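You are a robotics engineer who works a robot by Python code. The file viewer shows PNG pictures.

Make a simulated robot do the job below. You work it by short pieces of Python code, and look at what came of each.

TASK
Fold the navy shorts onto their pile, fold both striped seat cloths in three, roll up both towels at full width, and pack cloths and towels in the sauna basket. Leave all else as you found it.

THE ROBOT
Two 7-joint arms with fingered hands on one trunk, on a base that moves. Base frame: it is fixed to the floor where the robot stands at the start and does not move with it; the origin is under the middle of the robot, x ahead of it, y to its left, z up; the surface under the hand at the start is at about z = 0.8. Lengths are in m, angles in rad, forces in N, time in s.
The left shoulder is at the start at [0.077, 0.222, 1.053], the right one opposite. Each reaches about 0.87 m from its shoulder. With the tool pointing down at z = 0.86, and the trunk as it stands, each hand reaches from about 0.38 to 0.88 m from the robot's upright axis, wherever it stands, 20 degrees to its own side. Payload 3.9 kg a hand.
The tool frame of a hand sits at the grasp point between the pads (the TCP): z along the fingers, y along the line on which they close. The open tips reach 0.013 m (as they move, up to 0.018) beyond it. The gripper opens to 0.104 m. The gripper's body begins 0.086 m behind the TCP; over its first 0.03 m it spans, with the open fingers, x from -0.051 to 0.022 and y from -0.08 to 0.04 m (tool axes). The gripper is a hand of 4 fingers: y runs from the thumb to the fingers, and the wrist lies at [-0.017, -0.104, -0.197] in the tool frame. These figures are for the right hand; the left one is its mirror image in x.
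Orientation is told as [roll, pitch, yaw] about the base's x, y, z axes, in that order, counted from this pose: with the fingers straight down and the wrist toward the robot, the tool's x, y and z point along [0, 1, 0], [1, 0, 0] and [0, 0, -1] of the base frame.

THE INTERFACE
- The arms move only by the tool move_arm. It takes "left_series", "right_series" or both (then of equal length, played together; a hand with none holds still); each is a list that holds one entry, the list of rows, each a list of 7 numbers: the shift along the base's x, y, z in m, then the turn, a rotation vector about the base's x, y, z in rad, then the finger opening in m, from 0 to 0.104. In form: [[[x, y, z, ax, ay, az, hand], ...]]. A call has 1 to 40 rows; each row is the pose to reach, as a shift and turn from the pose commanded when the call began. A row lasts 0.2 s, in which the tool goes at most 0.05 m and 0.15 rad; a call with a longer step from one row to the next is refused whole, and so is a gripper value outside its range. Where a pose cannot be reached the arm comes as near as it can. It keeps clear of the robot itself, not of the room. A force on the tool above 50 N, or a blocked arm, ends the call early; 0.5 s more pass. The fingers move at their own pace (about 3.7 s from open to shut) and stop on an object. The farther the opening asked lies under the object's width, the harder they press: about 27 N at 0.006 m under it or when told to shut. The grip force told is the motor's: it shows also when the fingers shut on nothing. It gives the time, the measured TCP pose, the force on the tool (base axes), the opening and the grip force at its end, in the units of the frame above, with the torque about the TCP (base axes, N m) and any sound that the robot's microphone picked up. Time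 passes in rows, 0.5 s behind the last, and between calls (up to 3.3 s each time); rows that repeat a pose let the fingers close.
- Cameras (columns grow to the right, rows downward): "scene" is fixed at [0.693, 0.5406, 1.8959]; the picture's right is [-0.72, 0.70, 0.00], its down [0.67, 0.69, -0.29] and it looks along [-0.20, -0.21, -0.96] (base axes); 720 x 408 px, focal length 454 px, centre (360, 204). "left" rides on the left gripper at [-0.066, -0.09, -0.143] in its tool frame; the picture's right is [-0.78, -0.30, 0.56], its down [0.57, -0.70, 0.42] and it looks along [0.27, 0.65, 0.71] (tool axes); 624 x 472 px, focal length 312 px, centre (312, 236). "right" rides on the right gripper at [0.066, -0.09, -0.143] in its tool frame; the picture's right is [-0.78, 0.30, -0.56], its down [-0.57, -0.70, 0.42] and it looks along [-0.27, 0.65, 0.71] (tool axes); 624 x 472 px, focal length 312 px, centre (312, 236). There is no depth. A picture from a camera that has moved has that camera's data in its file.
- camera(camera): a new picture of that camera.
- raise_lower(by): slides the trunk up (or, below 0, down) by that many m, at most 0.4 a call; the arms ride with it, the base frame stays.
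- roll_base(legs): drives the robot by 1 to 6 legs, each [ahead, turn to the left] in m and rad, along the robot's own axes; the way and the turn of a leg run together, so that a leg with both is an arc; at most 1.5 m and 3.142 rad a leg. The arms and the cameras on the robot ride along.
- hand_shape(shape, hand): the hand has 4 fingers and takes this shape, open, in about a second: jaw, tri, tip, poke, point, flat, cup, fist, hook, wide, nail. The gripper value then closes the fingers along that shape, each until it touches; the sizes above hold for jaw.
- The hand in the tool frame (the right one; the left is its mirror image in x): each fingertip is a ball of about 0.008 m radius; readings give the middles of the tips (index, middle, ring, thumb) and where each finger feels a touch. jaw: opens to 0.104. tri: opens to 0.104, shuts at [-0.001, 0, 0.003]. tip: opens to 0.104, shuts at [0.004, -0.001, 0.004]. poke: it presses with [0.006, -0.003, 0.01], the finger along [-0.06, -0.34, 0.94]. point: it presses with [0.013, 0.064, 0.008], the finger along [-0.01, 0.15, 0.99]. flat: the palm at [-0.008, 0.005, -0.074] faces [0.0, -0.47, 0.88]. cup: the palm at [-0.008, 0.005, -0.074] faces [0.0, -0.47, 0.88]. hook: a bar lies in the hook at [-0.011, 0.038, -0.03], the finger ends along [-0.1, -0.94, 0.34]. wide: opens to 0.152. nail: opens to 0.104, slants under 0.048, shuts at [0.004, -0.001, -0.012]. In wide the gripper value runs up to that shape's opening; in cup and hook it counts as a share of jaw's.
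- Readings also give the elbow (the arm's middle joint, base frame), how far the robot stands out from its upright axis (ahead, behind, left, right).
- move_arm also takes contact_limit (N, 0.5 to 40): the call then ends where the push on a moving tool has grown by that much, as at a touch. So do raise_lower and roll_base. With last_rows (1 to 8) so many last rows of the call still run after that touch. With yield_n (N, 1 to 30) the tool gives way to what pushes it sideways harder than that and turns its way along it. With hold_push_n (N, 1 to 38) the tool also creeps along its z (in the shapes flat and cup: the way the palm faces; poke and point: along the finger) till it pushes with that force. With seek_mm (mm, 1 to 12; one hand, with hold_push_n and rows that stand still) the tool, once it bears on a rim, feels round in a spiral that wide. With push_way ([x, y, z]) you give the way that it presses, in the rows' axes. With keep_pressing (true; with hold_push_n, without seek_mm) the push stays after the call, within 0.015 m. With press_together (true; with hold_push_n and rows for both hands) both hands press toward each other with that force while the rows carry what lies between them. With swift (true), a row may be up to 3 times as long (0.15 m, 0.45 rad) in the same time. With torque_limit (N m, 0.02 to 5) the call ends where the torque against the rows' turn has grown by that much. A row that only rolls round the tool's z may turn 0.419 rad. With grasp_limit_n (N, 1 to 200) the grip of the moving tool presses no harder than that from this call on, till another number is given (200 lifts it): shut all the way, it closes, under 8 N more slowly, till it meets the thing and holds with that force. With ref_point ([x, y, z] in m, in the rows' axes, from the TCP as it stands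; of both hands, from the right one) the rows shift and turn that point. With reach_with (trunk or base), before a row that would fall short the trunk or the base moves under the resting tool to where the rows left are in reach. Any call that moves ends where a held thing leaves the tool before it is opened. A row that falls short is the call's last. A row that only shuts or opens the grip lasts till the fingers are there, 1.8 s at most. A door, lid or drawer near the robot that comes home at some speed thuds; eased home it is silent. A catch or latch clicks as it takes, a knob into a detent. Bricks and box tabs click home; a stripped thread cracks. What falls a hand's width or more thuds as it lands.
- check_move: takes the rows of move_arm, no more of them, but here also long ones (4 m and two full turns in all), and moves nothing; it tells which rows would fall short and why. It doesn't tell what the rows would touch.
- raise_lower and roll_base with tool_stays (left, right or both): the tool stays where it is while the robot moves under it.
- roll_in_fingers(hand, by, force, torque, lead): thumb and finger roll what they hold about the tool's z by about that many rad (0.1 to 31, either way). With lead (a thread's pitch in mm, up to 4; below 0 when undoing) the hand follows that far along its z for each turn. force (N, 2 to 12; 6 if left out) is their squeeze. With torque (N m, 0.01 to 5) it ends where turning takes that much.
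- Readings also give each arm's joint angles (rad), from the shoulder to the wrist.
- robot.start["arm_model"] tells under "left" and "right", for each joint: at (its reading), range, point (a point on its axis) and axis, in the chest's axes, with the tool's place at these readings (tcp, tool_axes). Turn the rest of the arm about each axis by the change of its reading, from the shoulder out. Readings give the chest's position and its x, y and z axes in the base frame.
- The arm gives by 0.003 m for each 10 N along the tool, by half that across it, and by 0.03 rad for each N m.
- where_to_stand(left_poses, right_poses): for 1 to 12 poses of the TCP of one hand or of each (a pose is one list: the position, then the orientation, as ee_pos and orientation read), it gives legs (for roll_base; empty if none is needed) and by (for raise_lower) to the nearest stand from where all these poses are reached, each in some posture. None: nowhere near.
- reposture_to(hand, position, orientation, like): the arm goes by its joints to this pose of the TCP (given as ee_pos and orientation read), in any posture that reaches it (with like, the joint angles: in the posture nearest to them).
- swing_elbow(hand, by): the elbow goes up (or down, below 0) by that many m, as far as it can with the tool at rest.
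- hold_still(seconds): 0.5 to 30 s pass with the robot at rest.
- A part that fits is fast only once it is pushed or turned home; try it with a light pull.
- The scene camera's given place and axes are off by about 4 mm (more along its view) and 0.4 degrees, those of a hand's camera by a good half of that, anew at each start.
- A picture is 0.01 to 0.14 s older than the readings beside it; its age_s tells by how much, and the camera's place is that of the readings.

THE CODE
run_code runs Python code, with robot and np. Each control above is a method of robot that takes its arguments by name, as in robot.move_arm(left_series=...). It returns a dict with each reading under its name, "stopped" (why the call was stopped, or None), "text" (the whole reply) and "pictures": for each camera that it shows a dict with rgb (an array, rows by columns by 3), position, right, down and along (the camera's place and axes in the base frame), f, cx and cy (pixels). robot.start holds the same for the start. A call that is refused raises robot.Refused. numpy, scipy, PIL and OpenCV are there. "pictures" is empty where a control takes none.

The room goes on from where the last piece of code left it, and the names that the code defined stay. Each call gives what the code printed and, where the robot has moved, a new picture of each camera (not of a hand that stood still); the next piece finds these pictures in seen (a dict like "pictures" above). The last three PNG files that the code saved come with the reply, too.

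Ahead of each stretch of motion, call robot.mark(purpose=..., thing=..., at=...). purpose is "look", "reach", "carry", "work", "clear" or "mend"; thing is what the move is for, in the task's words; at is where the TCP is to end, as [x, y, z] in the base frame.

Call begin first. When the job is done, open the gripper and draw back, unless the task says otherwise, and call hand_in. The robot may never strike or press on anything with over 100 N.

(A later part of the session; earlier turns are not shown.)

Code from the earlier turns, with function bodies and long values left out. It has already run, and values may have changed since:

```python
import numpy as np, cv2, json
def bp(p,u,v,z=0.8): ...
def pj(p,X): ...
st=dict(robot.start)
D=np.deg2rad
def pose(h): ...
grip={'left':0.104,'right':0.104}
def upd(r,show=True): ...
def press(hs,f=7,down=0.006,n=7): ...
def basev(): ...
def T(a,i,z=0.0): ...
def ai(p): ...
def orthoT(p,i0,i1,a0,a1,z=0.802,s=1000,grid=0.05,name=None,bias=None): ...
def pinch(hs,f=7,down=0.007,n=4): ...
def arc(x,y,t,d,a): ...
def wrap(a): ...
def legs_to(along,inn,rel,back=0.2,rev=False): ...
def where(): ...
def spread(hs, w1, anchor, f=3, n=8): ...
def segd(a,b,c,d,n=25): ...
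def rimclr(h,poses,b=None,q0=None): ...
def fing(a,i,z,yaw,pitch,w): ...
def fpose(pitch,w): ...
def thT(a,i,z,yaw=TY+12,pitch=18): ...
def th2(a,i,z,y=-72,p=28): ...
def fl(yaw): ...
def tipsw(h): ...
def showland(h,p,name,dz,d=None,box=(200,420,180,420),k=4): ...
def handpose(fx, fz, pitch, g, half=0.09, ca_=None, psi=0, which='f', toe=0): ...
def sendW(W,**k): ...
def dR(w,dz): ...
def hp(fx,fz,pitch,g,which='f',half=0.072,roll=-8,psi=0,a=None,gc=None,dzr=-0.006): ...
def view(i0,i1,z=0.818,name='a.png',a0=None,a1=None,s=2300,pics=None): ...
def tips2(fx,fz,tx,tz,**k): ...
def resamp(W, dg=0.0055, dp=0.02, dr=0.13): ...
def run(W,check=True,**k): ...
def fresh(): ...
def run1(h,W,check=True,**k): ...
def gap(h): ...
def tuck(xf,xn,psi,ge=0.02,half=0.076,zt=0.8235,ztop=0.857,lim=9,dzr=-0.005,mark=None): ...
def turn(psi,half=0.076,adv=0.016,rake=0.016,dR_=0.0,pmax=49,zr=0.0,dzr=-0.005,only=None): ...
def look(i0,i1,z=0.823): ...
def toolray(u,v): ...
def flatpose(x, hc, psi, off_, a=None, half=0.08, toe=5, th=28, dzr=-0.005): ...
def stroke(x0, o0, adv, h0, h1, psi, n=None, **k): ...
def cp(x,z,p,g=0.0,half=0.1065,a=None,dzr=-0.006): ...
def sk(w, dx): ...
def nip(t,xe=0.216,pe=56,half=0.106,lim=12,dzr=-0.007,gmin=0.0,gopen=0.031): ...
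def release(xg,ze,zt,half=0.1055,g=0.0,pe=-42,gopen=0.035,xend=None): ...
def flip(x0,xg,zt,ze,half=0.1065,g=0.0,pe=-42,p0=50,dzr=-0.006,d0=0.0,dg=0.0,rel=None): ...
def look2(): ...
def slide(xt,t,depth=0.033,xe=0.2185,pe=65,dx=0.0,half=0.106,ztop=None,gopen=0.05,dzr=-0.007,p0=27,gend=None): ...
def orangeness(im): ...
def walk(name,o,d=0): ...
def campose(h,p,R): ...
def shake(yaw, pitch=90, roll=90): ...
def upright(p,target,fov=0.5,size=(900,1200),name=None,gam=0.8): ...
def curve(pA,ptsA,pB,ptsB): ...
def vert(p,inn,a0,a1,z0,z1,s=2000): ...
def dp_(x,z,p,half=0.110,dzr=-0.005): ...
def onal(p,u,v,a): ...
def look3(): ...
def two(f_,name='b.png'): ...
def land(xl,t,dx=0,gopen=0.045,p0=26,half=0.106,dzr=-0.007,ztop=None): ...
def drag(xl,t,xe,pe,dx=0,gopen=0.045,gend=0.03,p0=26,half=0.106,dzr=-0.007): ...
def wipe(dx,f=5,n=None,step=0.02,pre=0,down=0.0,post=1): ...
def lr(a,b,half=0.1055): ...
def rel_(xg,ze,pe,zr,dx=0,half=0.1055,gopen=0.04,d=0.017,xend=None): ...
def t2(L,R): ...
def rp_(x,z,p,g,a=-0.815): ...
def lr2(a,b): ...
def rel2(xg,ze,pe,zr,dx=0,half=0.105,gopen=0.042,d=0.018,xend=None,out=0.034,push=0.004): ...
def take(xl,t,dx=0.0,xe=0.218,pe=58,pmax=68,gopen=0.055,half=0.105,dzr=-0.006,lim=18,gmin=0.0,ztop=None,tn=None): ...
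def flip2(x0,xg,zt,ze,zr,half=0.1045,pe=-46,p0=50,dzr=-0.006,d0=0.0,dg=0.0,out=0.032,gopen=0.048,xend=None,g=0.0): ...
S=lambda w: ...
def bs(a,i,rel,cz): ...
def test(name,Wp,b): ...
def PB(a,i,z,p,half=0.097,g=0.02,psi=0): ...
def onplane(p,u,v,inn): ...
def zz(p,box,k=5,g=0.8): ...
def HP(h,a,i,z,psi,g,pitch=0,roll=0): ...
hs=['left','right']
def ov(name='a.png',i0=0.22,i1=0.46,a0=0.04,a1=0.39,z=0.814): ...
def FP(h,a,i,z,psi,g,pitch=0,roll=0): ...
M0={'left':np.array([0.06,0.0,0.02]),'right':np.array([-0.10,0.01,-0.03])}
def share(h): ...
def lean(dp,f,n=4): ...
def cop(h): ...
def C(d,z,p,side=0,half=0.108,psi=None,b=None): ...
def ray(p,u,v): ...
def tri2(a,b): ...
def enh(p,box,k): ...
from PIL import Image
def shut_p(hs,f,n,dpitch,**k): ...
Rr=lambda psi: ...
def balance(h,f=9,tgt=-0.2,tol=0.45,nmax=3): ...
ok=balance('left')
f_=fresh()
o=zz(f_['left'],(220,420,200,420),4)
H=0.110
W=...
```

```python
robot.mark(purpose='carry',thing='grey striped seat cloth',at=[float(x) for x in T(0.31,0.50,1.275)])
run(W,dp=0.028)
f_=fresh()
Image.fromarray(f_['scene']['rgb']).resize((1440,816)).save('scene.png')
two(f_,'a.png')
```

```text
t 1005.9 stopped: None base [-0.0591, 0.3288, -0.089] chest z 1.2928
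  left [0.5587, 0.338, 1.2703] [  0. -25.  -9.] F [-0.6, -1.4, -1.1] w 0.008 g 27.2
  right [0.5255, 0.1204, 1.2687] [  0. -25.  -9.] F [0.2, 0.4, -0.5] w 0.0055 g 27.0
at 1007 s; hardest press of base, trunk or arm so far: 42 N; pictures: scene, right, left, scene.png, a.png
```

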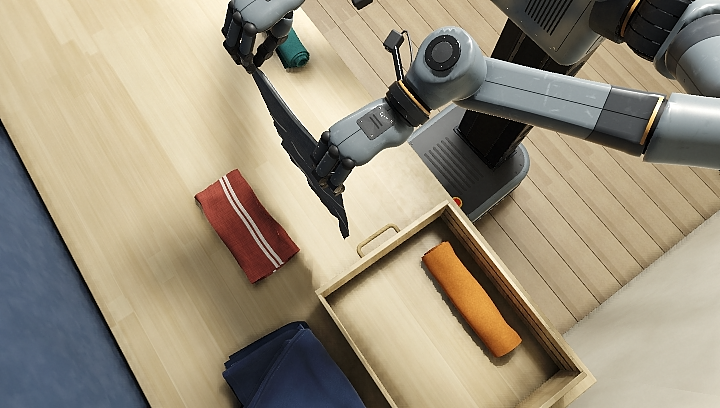

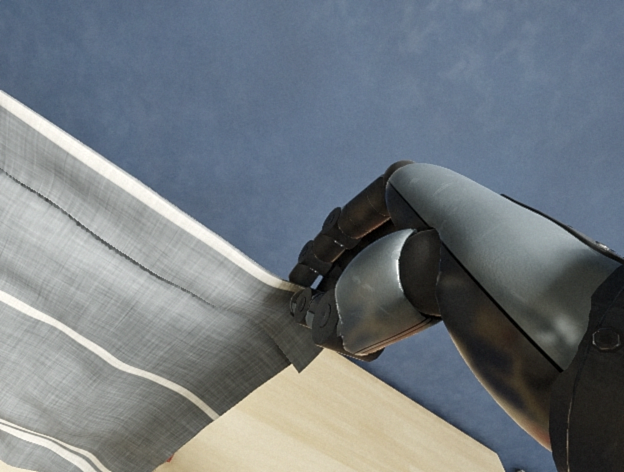

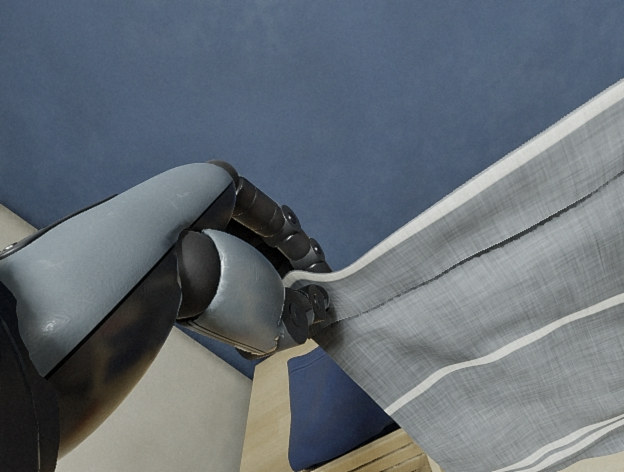

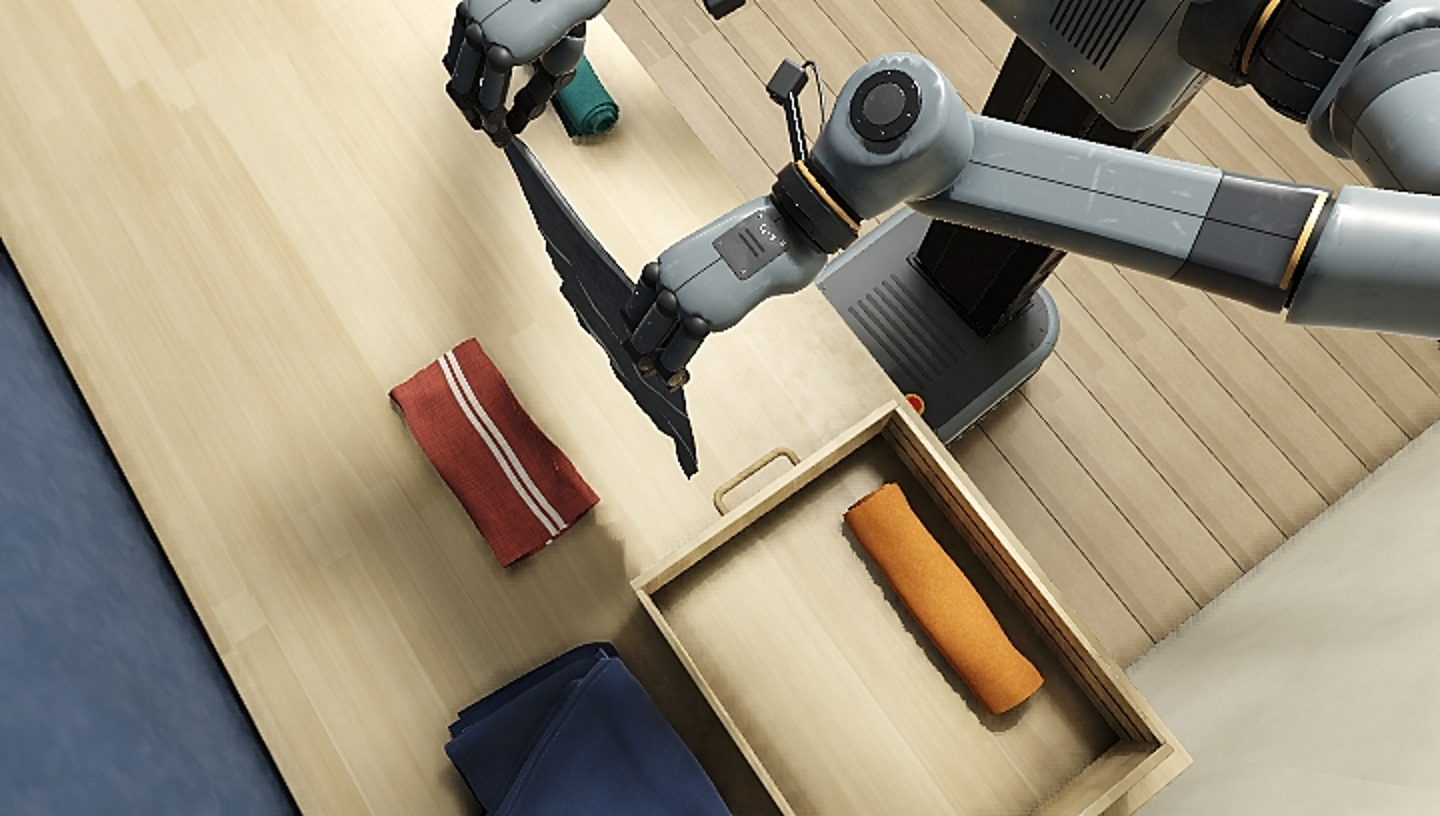

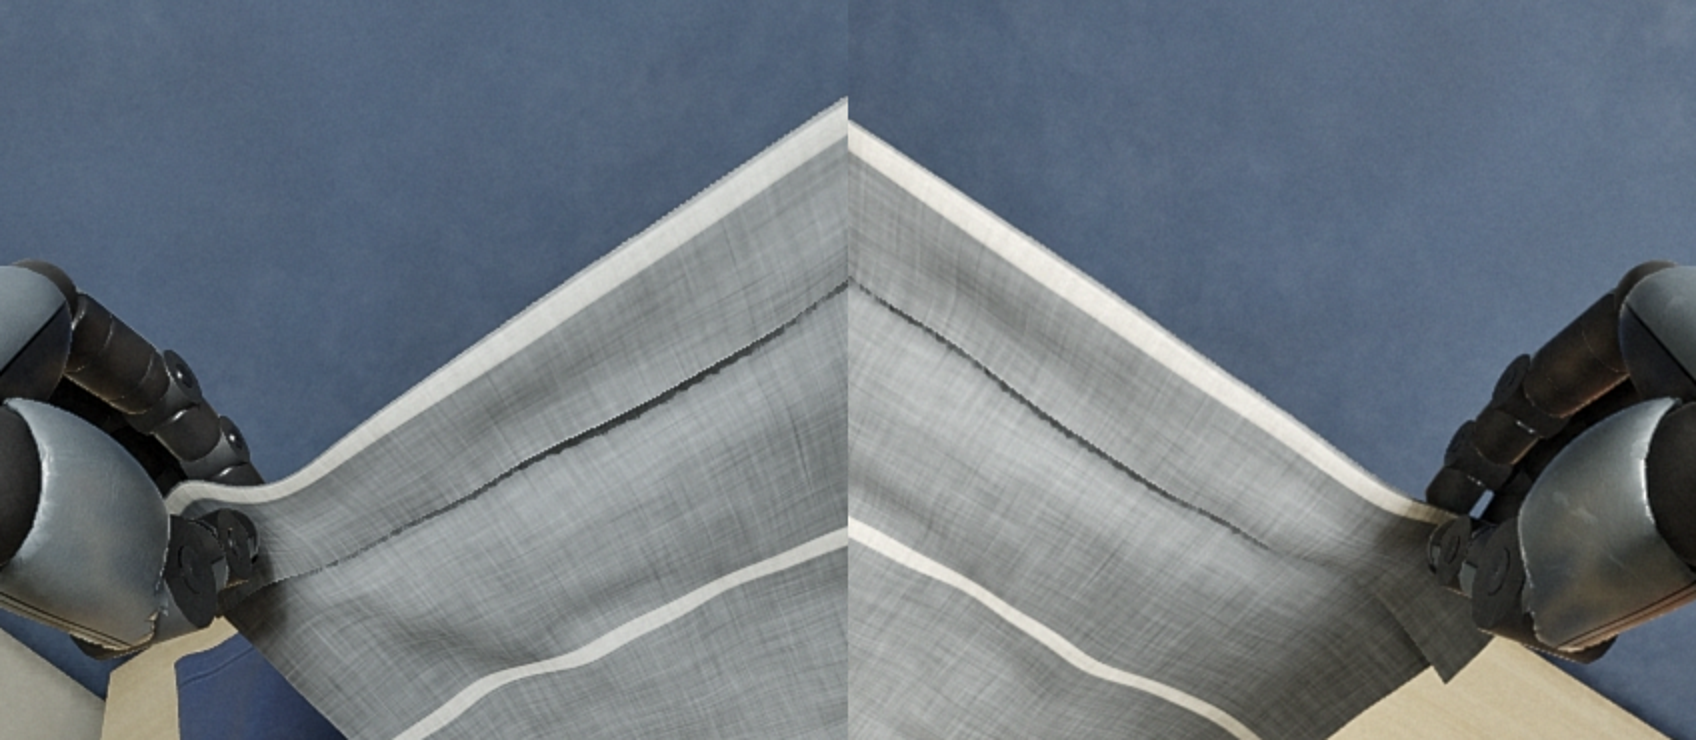

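```python
p=f_['scene']
def onI(p,u,v,i):
    o,d=ray(p,u,v);n=T(0,1)-T(0,0);s=(i-ai(o)[1])/(d@n);return ai(o+d*s)
def onA(p,u,v,a):
    o,d=ray(p,u,v);n=T(1,0)-T(0,0);s=(a-ai(o)[0])/(d@n);return ai(o+d*s)
print('BL corner', [onA(p,346,238,a) for a in(0.44,0.445,0.45)])
print('left cam mid stripe at side', onI(f_['left'],388,413,0.503),'bottom stripe',onI(f_['left'],505,470,0.503))
print('right cam mid stripe at side', onI(f_['right'],217,415,0.503),'bottom stripe',onI(f_['right'],100,468,0.503),onI(f_['right'],85,470,0.503))
print(ai(pose('left')[0]),ai(pose('right')[0]))
Image.fromarray(p['rgb'][50:260,220:400]).resize((900,1050),Image.BICUBIC).save('a.png')
b=bs(0.345,-0.035,22,1.29)
Wz=[PB(0.70,0.56,1.275,25,H,0.0,0),PB(0.70,0.595,1.17,15,H,0.0,0),PB(0.70,0.468,1.05,0,H,0.0,0),PB(0.70,0.585,0.925,10,H,0.0,0),PB(0.70,0.51,0.845,0,H,0.0,0)]
test('z',Wz,b)
```

```text
BL corner [array([0.44 , 0.498, 0.878]), array([0.445, 0.5  , 0.903]), array([0.45 , 0.503, 0.928])]
left cam mid stripe at side [0.449 0.503 1.148] bottom stripe [0.414 0.503 1.009]
right cam mid stripe at side [0.184 0.503 1.135] bottom stripe [0.223 0.503 1.001] [0.232 0.503 0.988]
[0.421 0.499 1.27 ] [0.201 0.5   1.269]
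z
   l e0.000 m0.47 rim0.50 elb[0.82, 0.03, 1.46] d0.49 | e0.000 m0.44 rim0.44 elb[0.8, 0.11, 1.44] d0.54 | e0.000 m0.25 rim0.34 elb[0.83, 0.06, 1.43] d0.47 | e0.000 m0.67 rim0.22 elb[0.81, 0.14, 1.27] d0.58 | e0.000 m0.56 rim0.18 elb[0.82, 0.13, 1.26] d0.57
   r e0.000 m0.10 rim0.42 elb[0.25, 0.41, 1.27] d0.48 | e0.000 m0.27 rim0.38 elb[0.24, 0.4, 1.23] d0.51 | e0.000 m0.14 rim0.30 elb[0.24, 0.37, 1.16] d0.47 | e0.000 m0.63 rim0.19 elb[0.24, 0.36, 1.14] d0.55 | e0.000 m0.65 rim0.13 elb[0.24, 0.34, 1.11] d0.55
at 1007 s; hardest press of base, trunk or arm so far: 42 N; pictures: a.png
```

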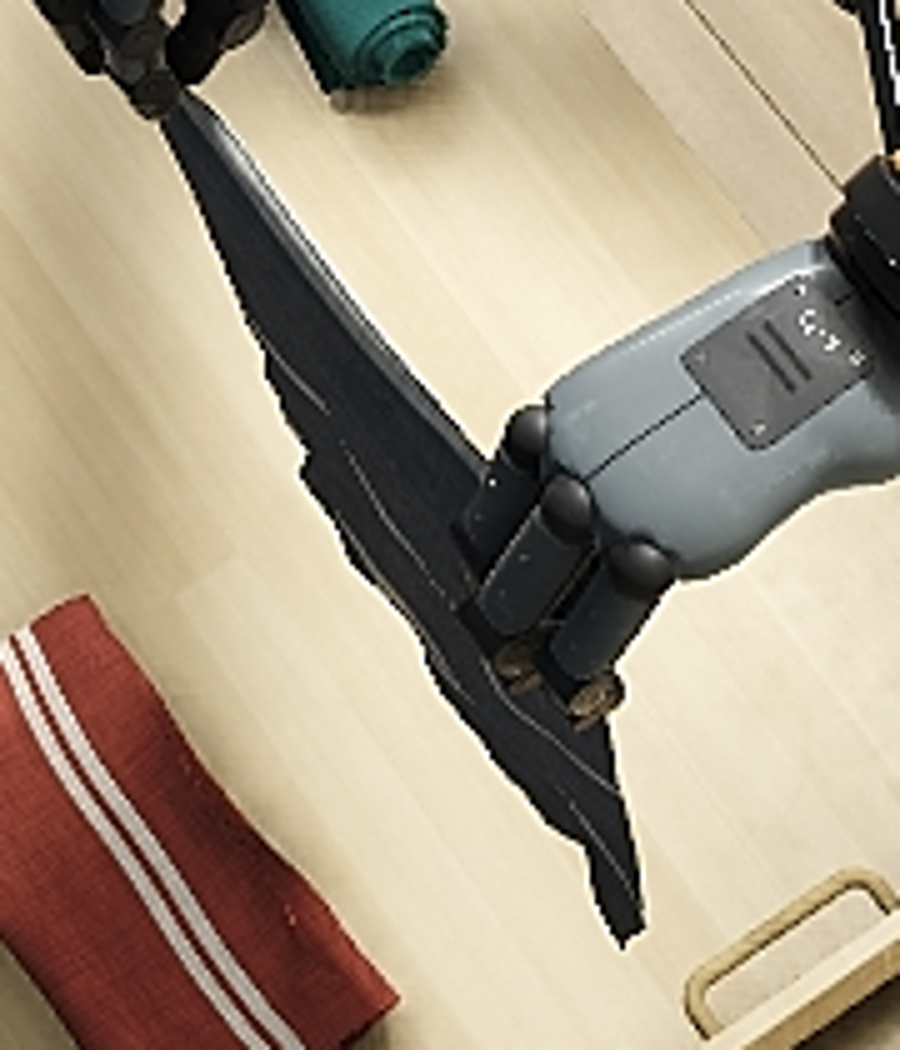

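```python
robot.mark(purpose='carry',thing='grey striped seat cloth to the sauna basket',at=[float(x) for x in T(0.70,0.56,1.27)])
r=upd(robot.roll_base(legs=[[0.08,float(D(18))]]));where()
print(ai(pose('left')[0]),ai(pose('right')[0]))
Wz=[PB(0.62,0.555,1.277,25,H,0.0,7),PB(0.70,0.56,1.272,25,H,0.0,0),PB(0.70,0.598,1.16,15,H,0.0,0),PB(0.70,0.562,1.128,10,H,0.0,0),PB(0.70,0.4635,1.027,0,H,0.0,0),PB(0.70,0.585,0.908,10,H,0.0,0),PB(0.70,0.52,0.864,0,H,0.0,0)]
test('z',Wz,basev())
run(Wz,check='only',dp=0.04)
```

```text
t 1009.3 stopped: None base [0.0191, 0.334, 0.228] chest z 1.2926
  left [0.6062, 0.5339, 1.2693] [  0. -25.   9.] F [0.3, -1.5, -1.1] w 0.008 g 26.7
  right [0.6412, 0.3167, 1.2679] [ -0. -25.   9.] F [0.5, 0.9, -0.9] w 0.0055 g 27.0
base [ 0.333 -0.033] rel 22.1 chest 1.2926 elbows [0.8   0.072 1.46 ] [0.035 0.385 1.234]
[0.622 0.516 1.269] [0.413 0.584 1.268]
z
   l e0.000 m0.53 rim0.50 elb[0.82, 0.03, 1.44] d0.44 | e0.000 m0.47 rim0.50 elb[0.81, 0.03, 1.46] d0.50 | e0.000 m0.46 rim0.43 elb[0.79, 0.11, 1.43] d0.54 | e0.000 m0.42 rim0.41 elb[0.8, 0.1, 1.43] d0.53 | e0.000 m0.24 rim0.32 elb[0.82, 0.06, 1.42] d0.48 | e0.000 m0.66 rim0.21 elb[0.79, 0.15, 1.26] d0.59 | e0.000 m0.42 rim0.19 elb[0.8, 0.14, 1.28] d0.57
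   r e0.000 m0.18 rim0.46 elb[0.16, 0.42, 1.25] d0.42 | e0.000 m0.11 rim0.43 elb[0.25, 0.41, 1.27] d0.49 | e0.000 m0.30 rim0.37 elb[0.24, 0.4, 1.23] d0.52 | e0.000 m0.24 rim0.35 elb[0.24, 0.4, 1.21] d0.50 | e0.000 m0.18 rim0.28 elb[0.23, 0.37, 1.15] d0.48 | e0.000 m0.67 rim0.17 elb[0.24, 0.36, 1.14] d0.57 | e0.000 m0.64 rim0.15 elb[0.24, 0.34, 1.12] d0.56
CHECK 19 every row is in reach
at 1010 s; hardest press of base, trunk or arm so far: 42 N; pictures: scene, right, left
```

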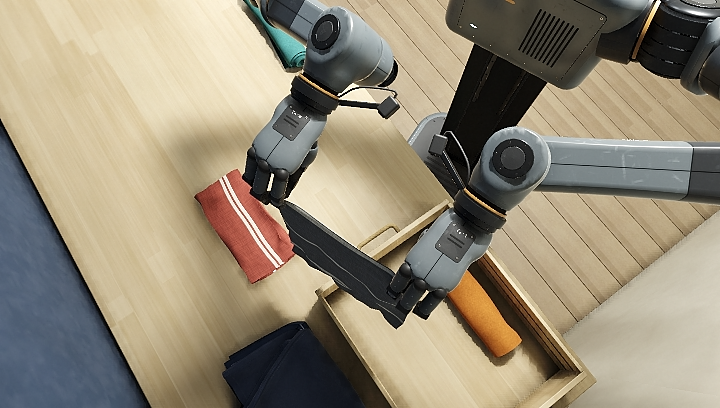

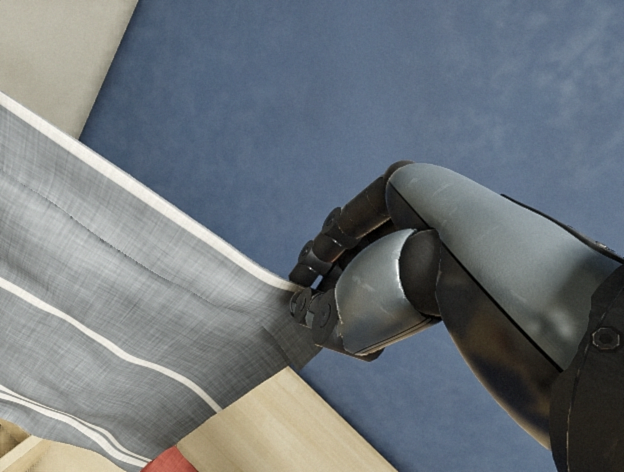

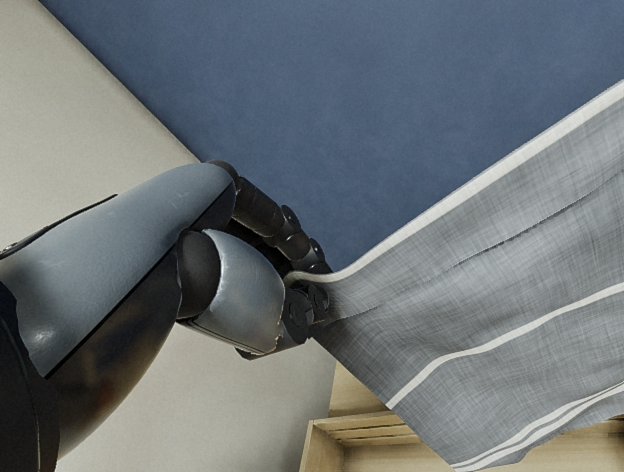

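```python
run([Wz[0],Wz[1],PB(0.70,0.578,1.22,20,H,0.0,0),PB(0.70,0.596,1.158,12,H,0.0,0)],dp=0.025)
print(ai(pose('left')[0]),ai(pose('right')[0]))
f_=fresh()
Image.fromarray(f_['scene']['rgb'][200:408,280:600]).resize((1280,832),Image.BICUBIC).save('scene.png')
two(f_,'a.png')
```

```text
t 1015.5 stopped: None base [0.0191, 0.334, 0.228] chest z 1.2932
  left [0.715, 0.7063, 1.1588] [  0. -12.  -9.] F [-0.2, -1.0, -0.6] w 0.008 g 26.8
  right [0.6797, 0.4896, 1.1523] [  0. -12.  -9.] F [0.0, 0.6, -0.5] w 0.0055 g 26.9
[0.809 0.596 1.159] [0.59  0.595 1.152]
at 1016 s; hardest press of base, trunk or arm so far: 42 N; pictures: scene, right, left, scene.png, a.png
```

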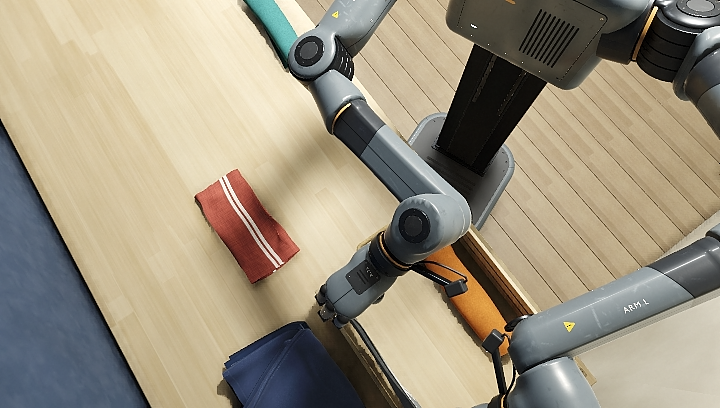

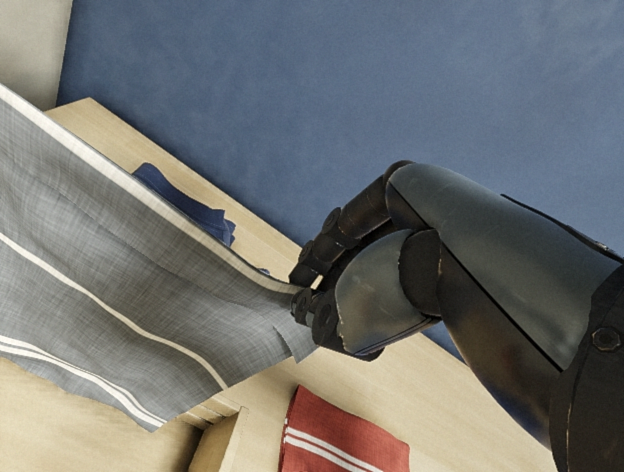

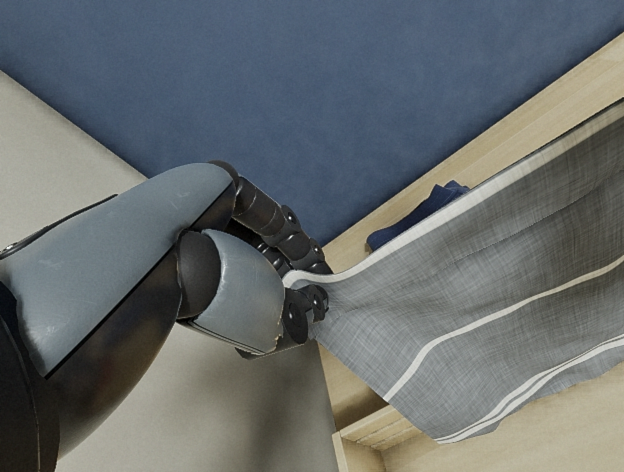

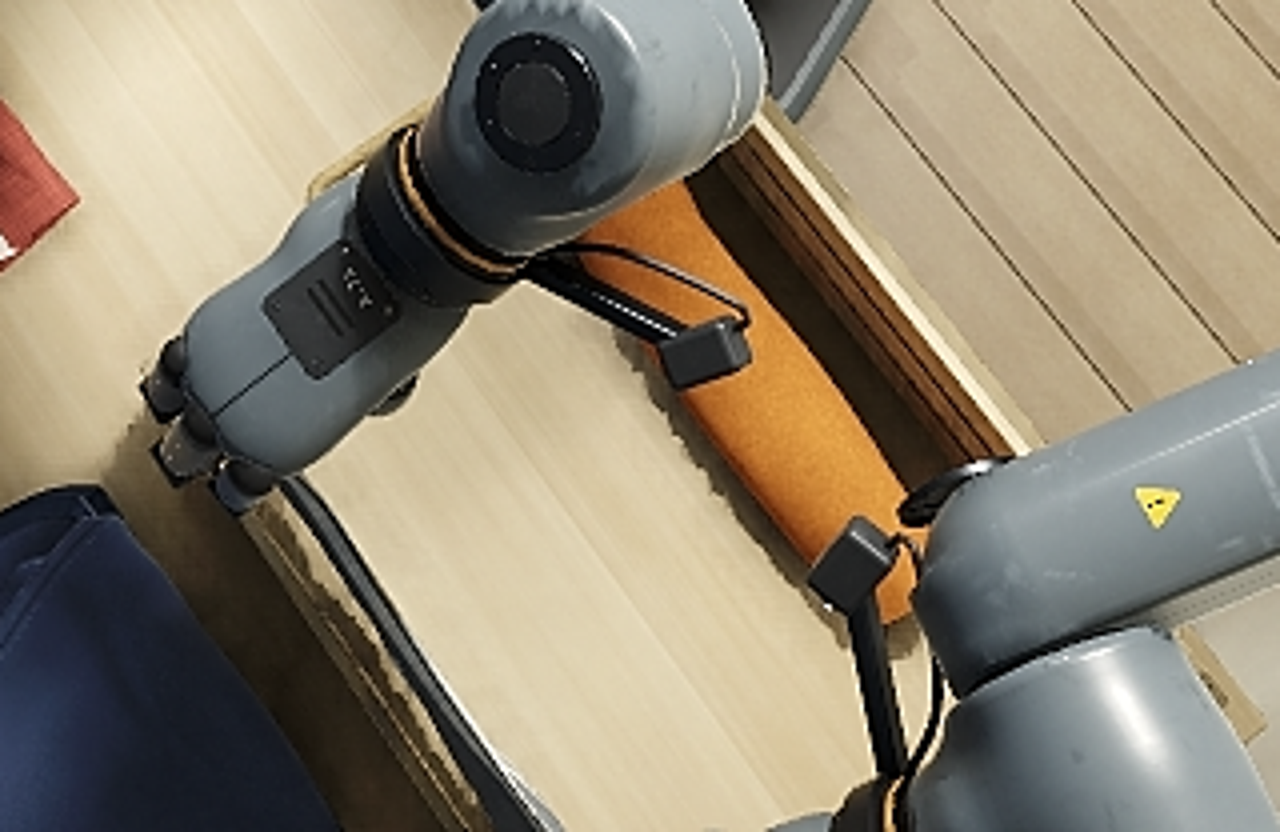

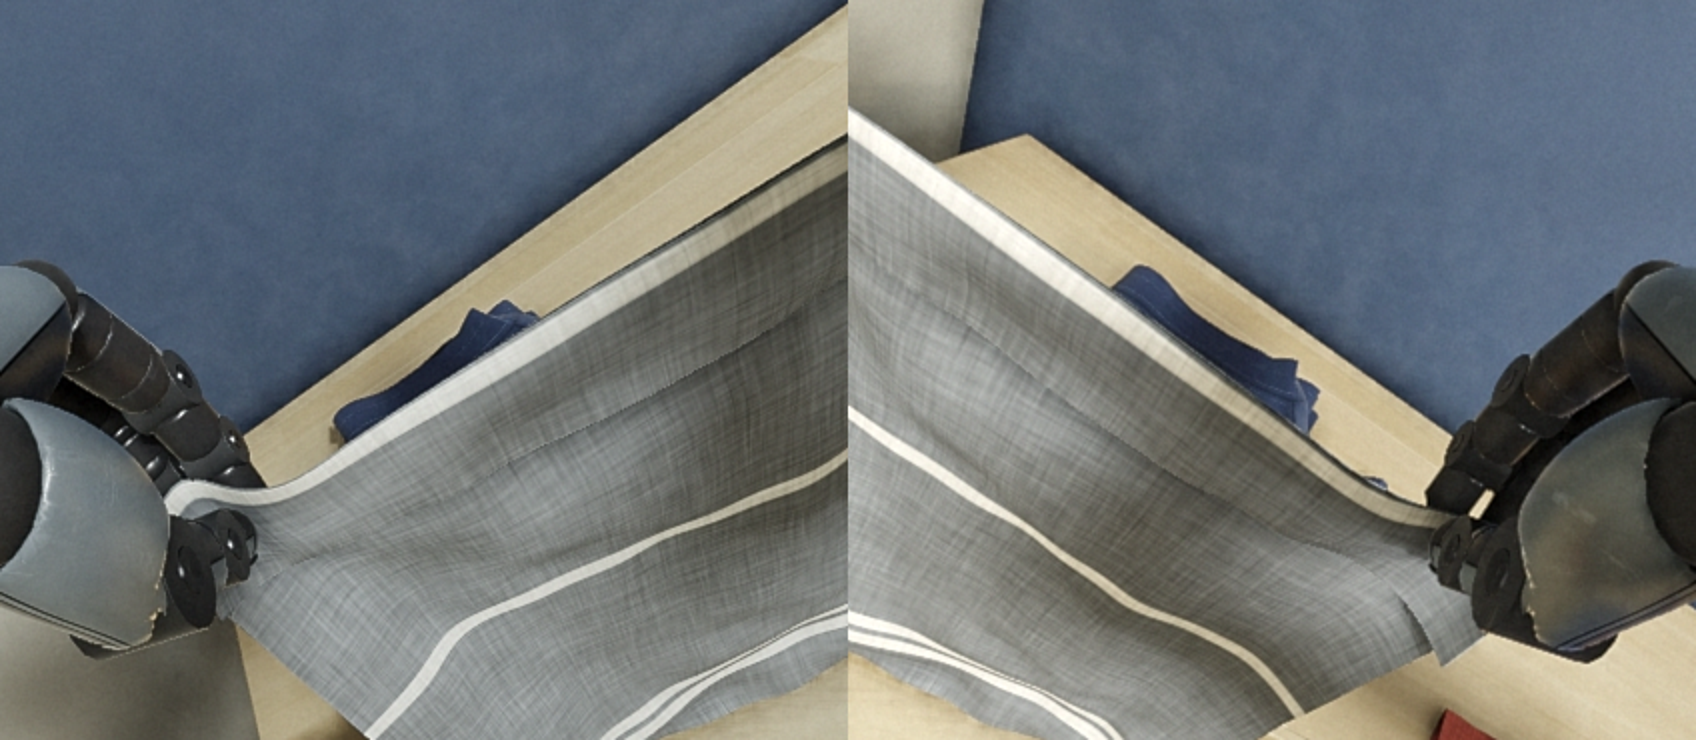

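```python
pl,pr=f_['left'],f_['right']
for i in (0.59,0.60,0.61):
    print(i,'R',onplane(pr,151,432,i),onplane(pr,80,396,i),onplane(pr,20,367,i),'mid',onplane(pr,227,388,i))
    print(i,'L',onplane(pl,442,444,i),onplane(pl,495,431,i),onplane(pl,560,393,i),onplane(pl,620,366,i),'mid',onplane(pl,386,399,i))
Image.fromarray(np.hstack([enh(pl['rgb'][300:472,380:624]) if False else pl['rgb'][300:472,380:624],pr['rgb'][300:472,0:244]])).resize((1464,516),Image.BICUBIC).save('a.png')
```

```text
0.59 R [0.577 0.59  0.838] [0.662 0.59  0.851] [0.724 0.59  0.856] mid [0.572 0.59  1.019]
0.59 L [0.857 0.59  0.861] [0.803 0.59  0.827] [0.723 0.59  0.855] [0.663 0.59  0.856] mid [0.841 0.59  1.022]
0.6 R [0.57 0.6  0.8 ] [0.663 0.6   0.813] [0.73  0.6   0.819] mid [0.565 0.6   0.997]
0.6 L [0.867 0.6   0.824] [0.808 0.6   0.786] [0.721 0.6   0.818] [0.656 0.6   0.818] mid [0.85  0.6   0.999]
0.61 R [0.563 0.61  0.761] [0.663 0.61  0.776] [0.736 0.61  0.782] mid [0.557 0.61  0.974]
0.61 L [0.878 0.61  0.787] [0.814 0.61  0.746] [0.719 0.61  0.78 ] [0.649 0.61  0.78 ] mid [0.859 0.61  0.977]
at 1016 s; hardest press of base, trunk or arm so far: 42 N; pictures: a.png
```

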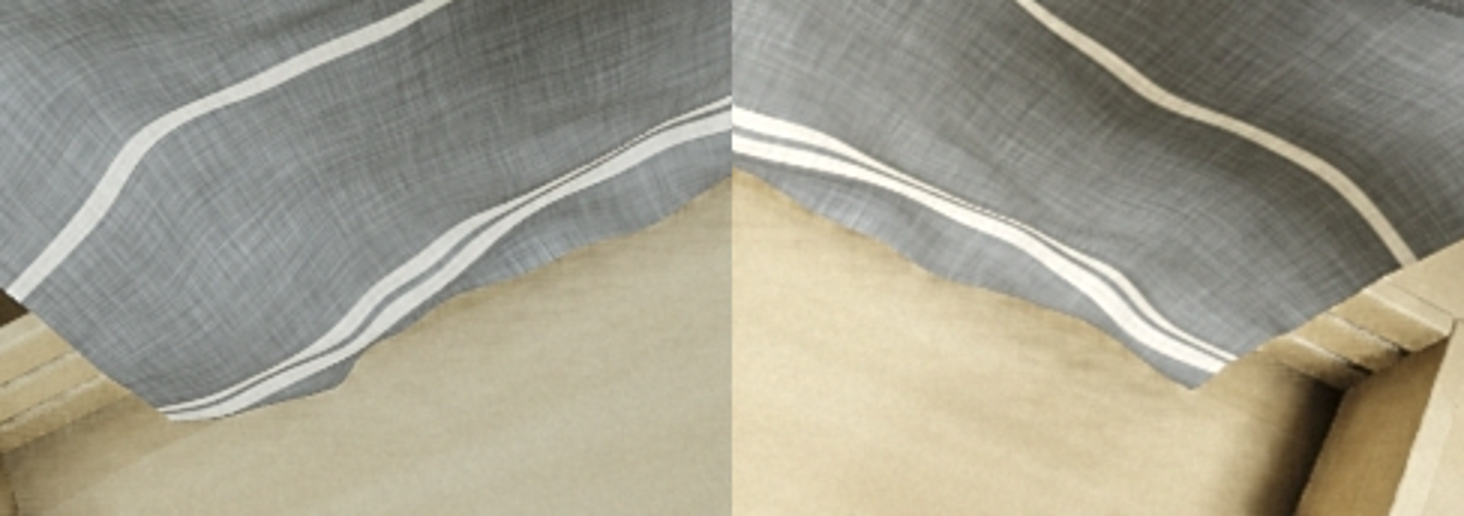

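```python
robot.mark(purpose='work',thing='grey striped seat cloth (lay first third in the basket)',at=[float(x) for x in T(0.70,0.49,1.055)])
W=[PB(0.70,0.603,1.146,12,H,0.0,0),PB(0.70,0.575,1.131,10,H,0.0,0),PB(0.70,0.548,1.116,8,H,0.0,0),PB(0.70,0.49,1.057,0,H,0.0,0)]
run(W,dp=0.014)
print(ai(pose('left')[0]),ai(pose('right')[0]))
f_=fresh()
im=orthoT(f_['scene'],0.27,0.67,0.48,0.98,z=0.82,s=2000,grid=0.05)
Image.fromarray(im).save('b.png')
two(f_,'a.png')
```

```text
t 1019.2 stopped: None base [0.0191, 0.334, 0.228] chest z 1.2927
  left [0.6109, 0.7233, 1.0568] [ 0.  0. -9.] F [0.0, -0.7, 0.1] w 0.008 g 26.9
  right [0.5756, 0.5065, 1.0506] [ 0.  0. -9.] F [0.6, 0.5, -0.3] w 0.0055 g 27.1
[0.81  0.491 1.057] [0.59  0.49  1.051]
at 1020 s; hardest press of base, trunk or arm so far: 42 N; pictures: scene, right, left, b.png, a.png
```

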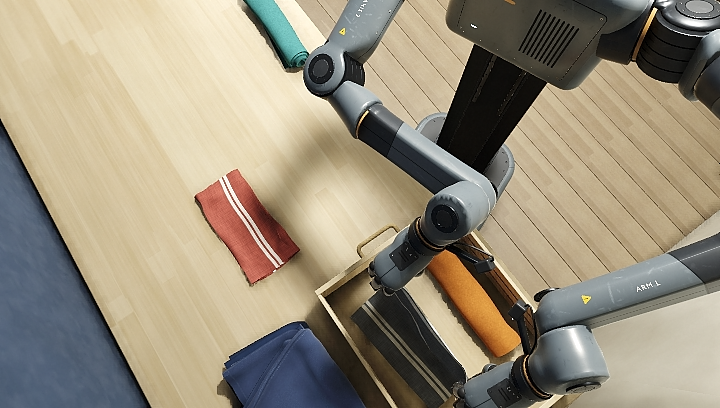

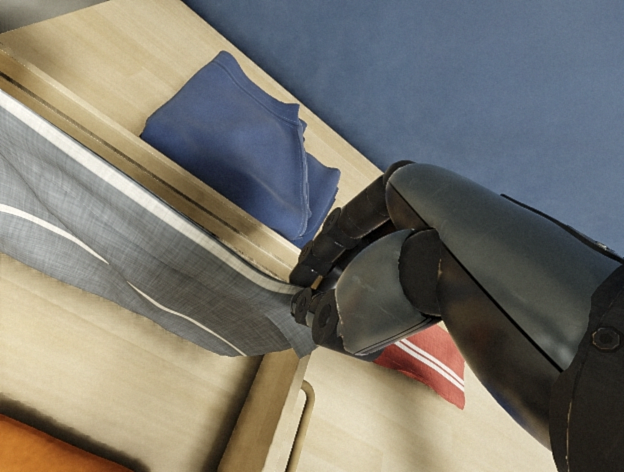

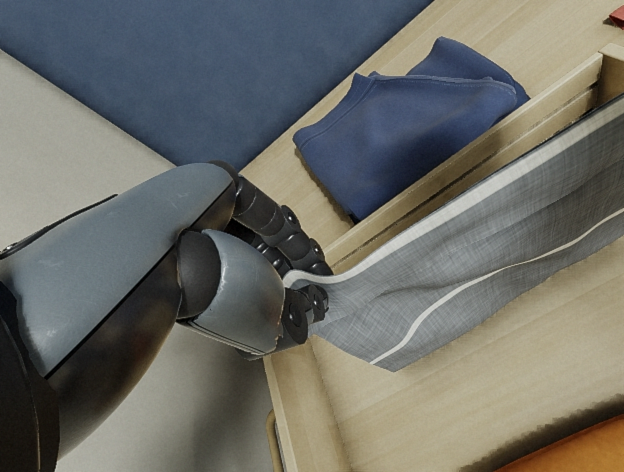

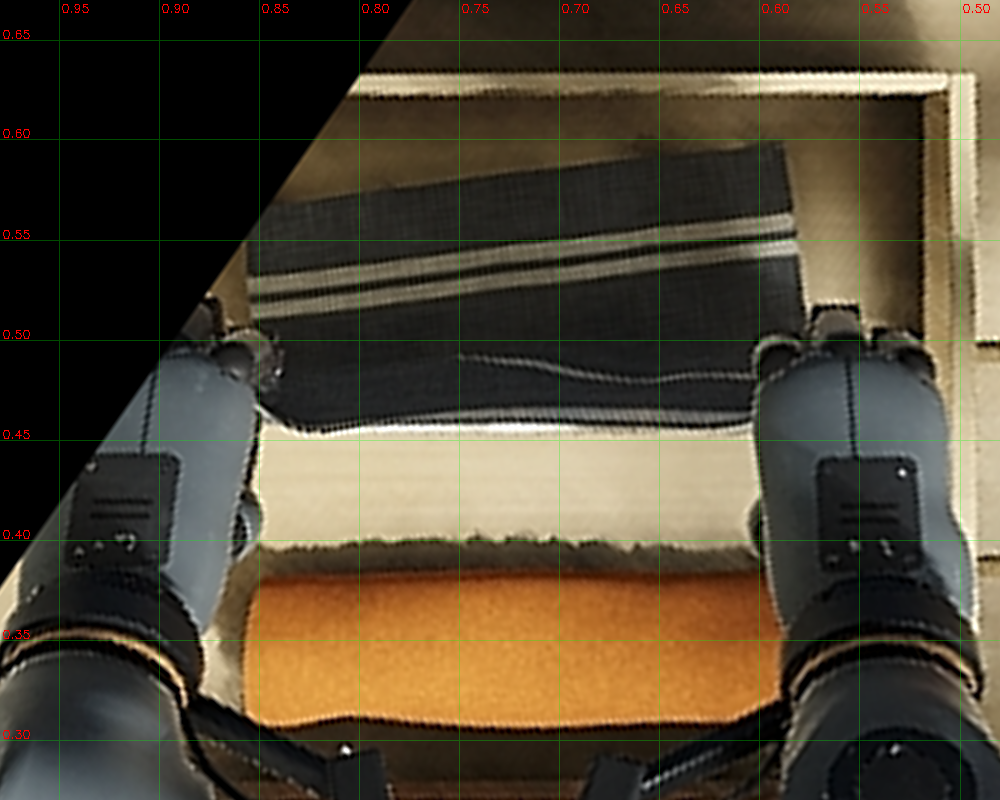

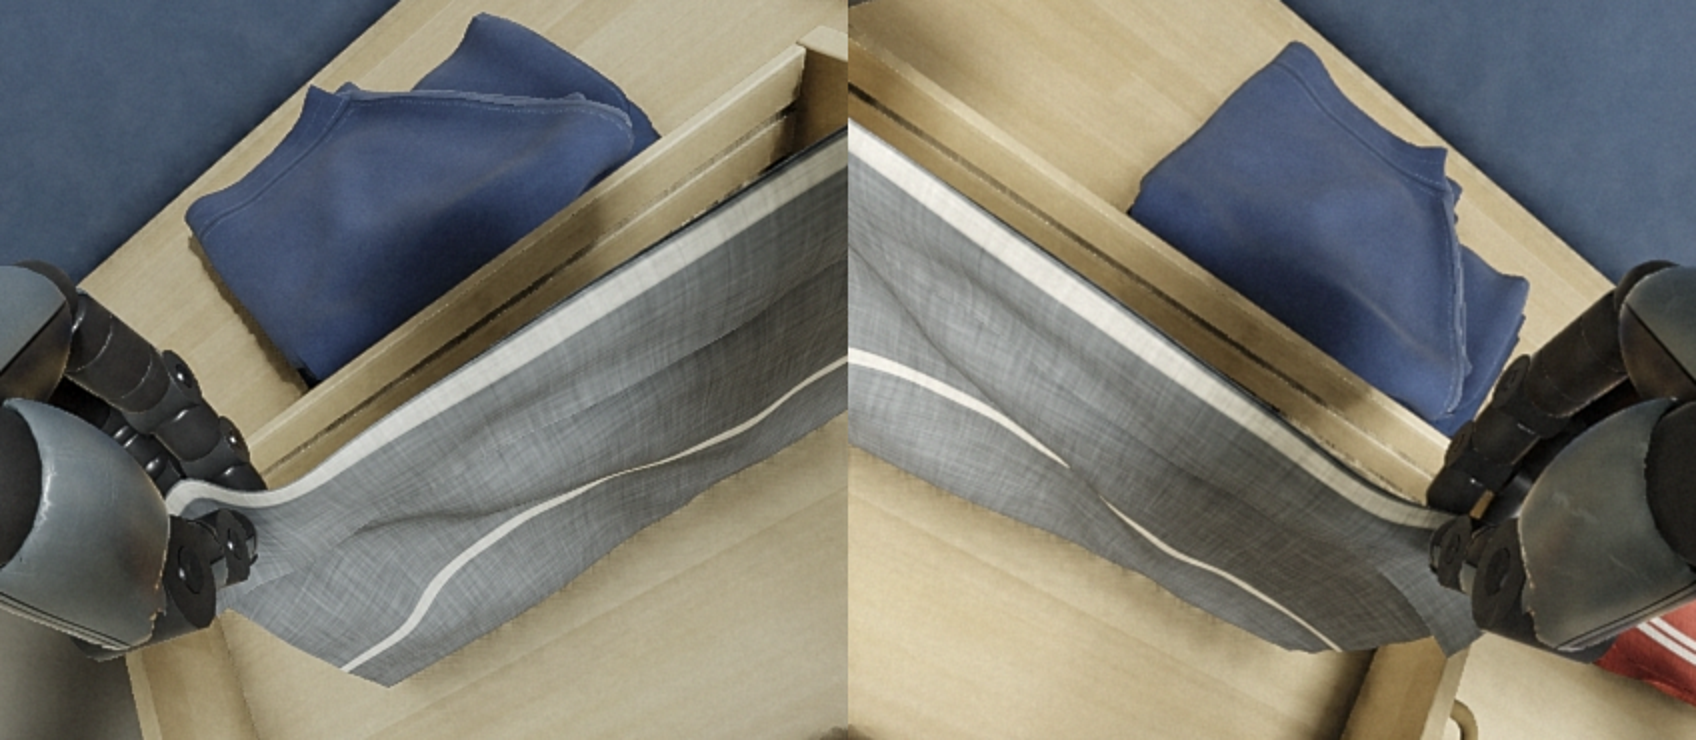

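```python
ps=f_['scene']
im=np.ascontiguousarray(ps['rgb']).copy();k=6;u0,v0=335,255
im=np.array(Image.fromarray(((im[v0:408,u0:500]/255.)**0.6*255).astype(np.uint8)).resize((165*k,(408-v0)*k),Image.BICUBIC))
for h in hs:
    for t in tipsw(h):
        a=(pj(ps,t)-[u0,v0]+0.5)*k;cv2.circle(im,(int(a[0]),int(a[1])),4,(255,0,0),-1)
Image.fromarray(im).save('a.png')
pl,pr=f_['left'],f_['right']
for z in(0.82,0.83,0.84):
    print(z,'R side at bend',ai(bp(pr,222,355,z-0.006)),'L side at bend',ai(bp(pl,393,371,z)))
print('mid R',[onplane(pr,246,355,i) for i in(0.48,0.49,0.5)]);print('mid L',[onplane(pl,371,363,i) for i in(0.48,0.49,0.5)])
ov('b.png',0.36,0.66,0.50,0.90,z=0.818)
```

```text
0.82 R side at bend [0.562 0.507 0.814] L side at bend [0.859 0.497 0.82 ]
0.83 R side at bend [0.565 0.504 0.824] L side at bend [0.856 0.495 0.83 ]
0.84 R side at bend [0.567 0.501 0.834] L side at bend [0.852 0.492 0.84 ]
mid R [array([0.576, 0.48 , 0.941]), array([0.566, 0.49 , 0.91 ]), array([0.556, 0.5  , 0.878])]
mid L [array([0.836, 0.48 , 0.941]), array([0.848, 0.49 , 0.909]), array([0.86 , 0.5  , 0.876])]
at 1020 s; hardest press of base, trunk or arm so far: 42 N; pictures: a.png, b.png
```

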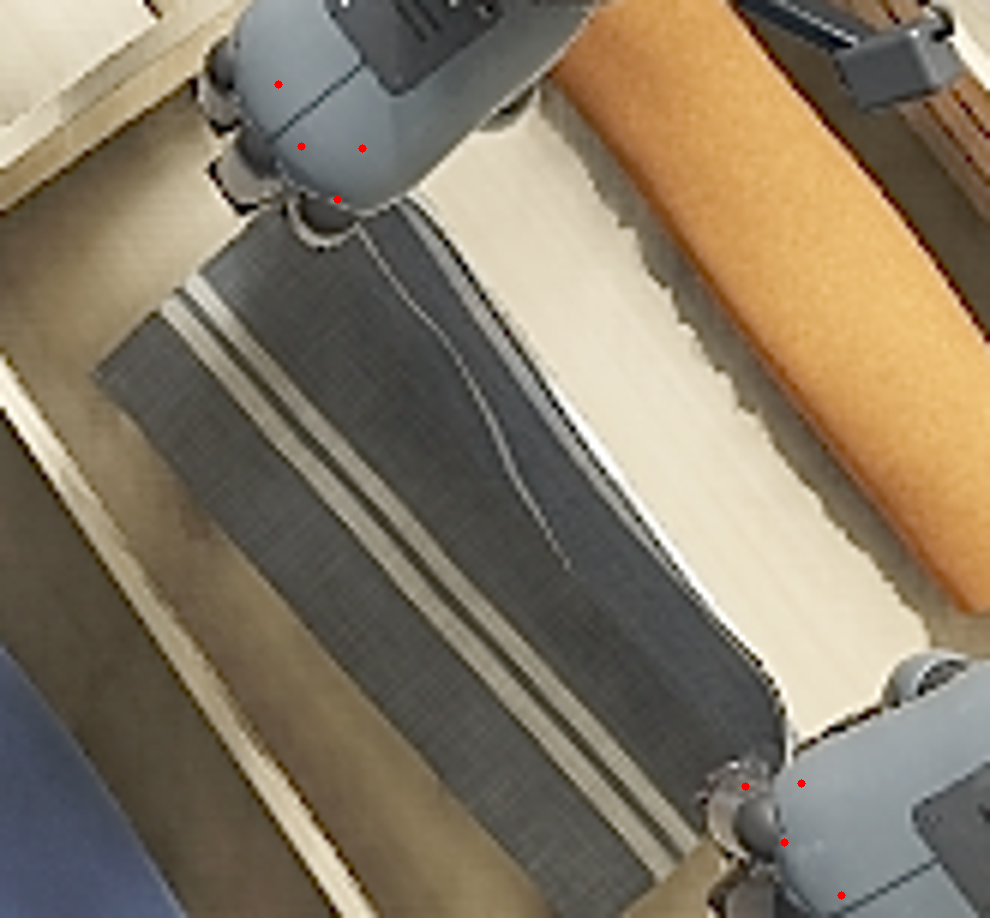

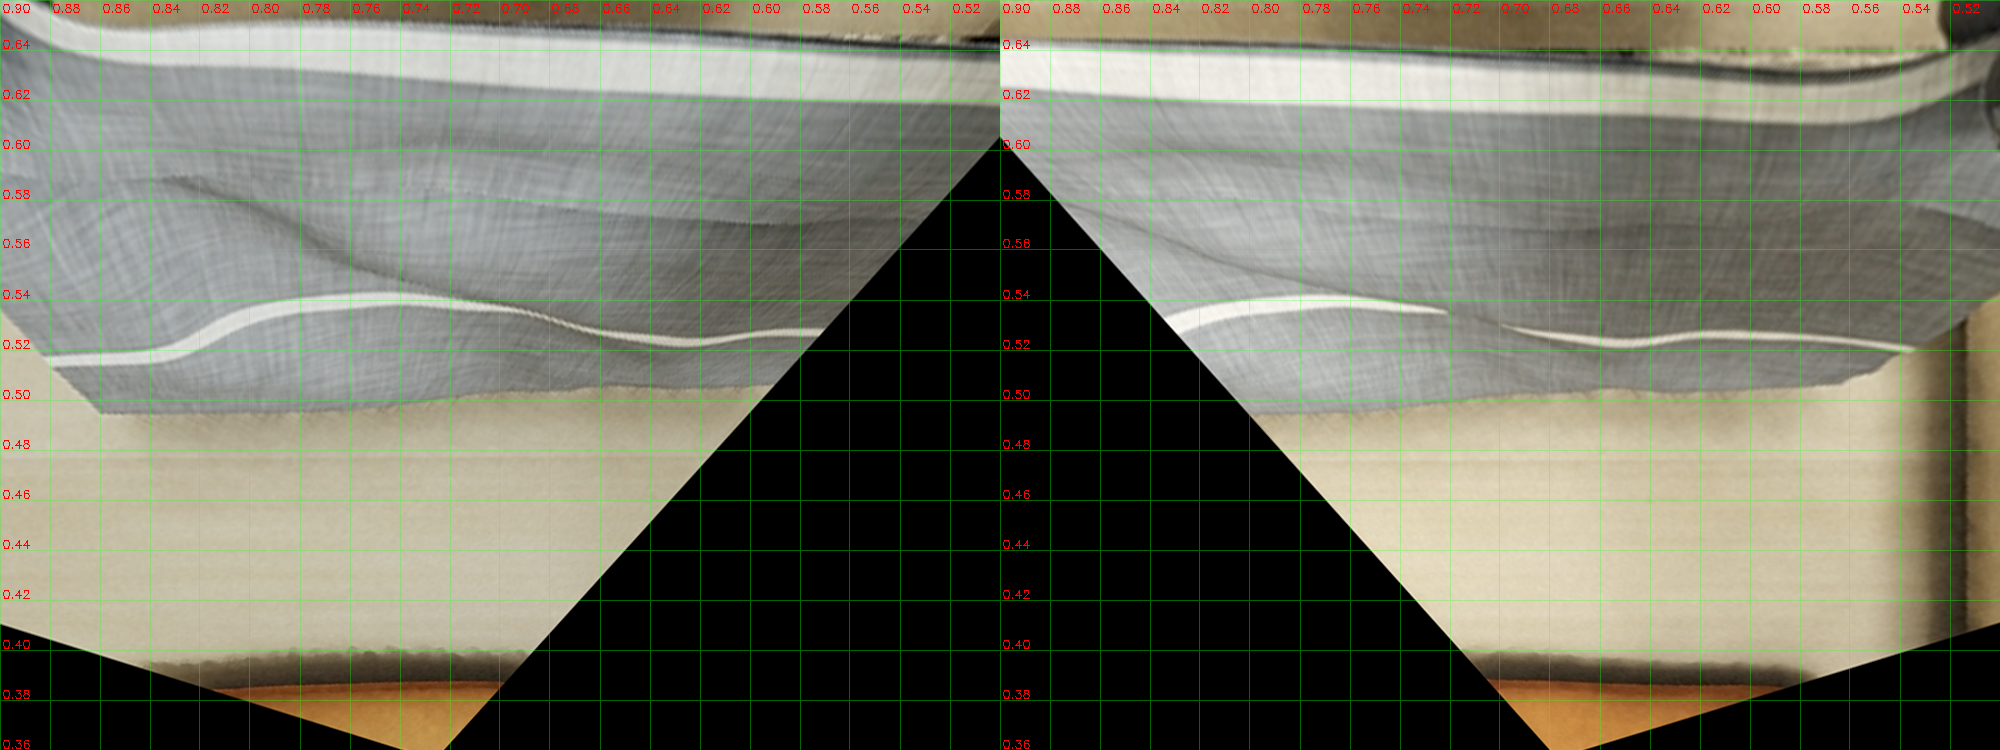

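```python
E0=np.array([0.722,0.582]);PS=6.5
def Z(x,z,p,lat=-0.006,half=H,g=0.0,ps=None):
    ps=PS if ps is None else ps
    u=np.array([np.sin(D(PS)),np.cos(D(PS))]);l=np.array([u[1],-u[0]]);c=E0+x*u+lat*l
    return PB(c[0],c[1],z,p,half,g,ps)
robot.mark(purpose='work',thing='grey striped seat cloth (fold: middle third)',at=[float(x) for x in T(0.712,0.545,0.94)])
W=[Z(-0.1245,1.025,0),Z(-0.036,0.9395,4)]
test('z',W+[Z(-0.0065,0.91,10),Z(-0.068,0.864,0)],basev())
run(W,dp=0.012)
print(ai(pose('left')[0]),ai(pose('right')[0]))
f_=fresh()
im=orthoT(f_['scene'],0.37,0.67,0.52,0.92,z=0.825,s=2500,grid=0.02)
Image.fromarray(((im/255.)**0.65*255).astype(np.uint8)).save('b.png')
two(f_,'a.png')
ov('c.png',0.36,0.66,0.52,0.90,z=0.825)
```

```text
z
   l e0.000 m0.38 rim0.31 elb[0.84, 0.04, 1.4] d0.46 | e0.000 m0.50 rim0.25 elb[0.82, 0.12, 1.32] d0.55 | e0.000 m0.75 rim0.21 elb[0.81, 0.12, 1.26] d0.57 | e0.000 m0.53 rim0.19 elb[0.82, 0.12, 1.28] d0.56
   r e0.000 m0.27 rim0.28 elb[0.22, 0.37, 1.15] d0.48 | e0.000 m0.63 rim0.21 elb[0.23, 0.36, 1.15] d0.55 | e0.000 m0.66 rim0.17 elb[0.24, 0.36, 1.14] d0.57 | e0.000 m0.65 rim0.15 elb[0.24, 0.34, 1.12] d0.56
t 1023.5 stopped: None base [0.0191, 0.334, 0.228] chest z 1.2929
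  left [0.6553, 0.7277, 0.9399] [-0. -4. -3.] F [-0.2, -0.6, -0.1] w 0.008 g 27.7
  right [0.6466, 0.5082, 0.9345] [ 0. -4. -2.] F [0.2, 0.8, -0.6] w 0.0055 g 26.8
[0.821 0.534 0.94 ] [0.603 0.56  0.934]
at 1024 s; hardest press of base, trunk or arm so far: 42 N; pictures: scene, right, left, b.png, a.png, c.png
```

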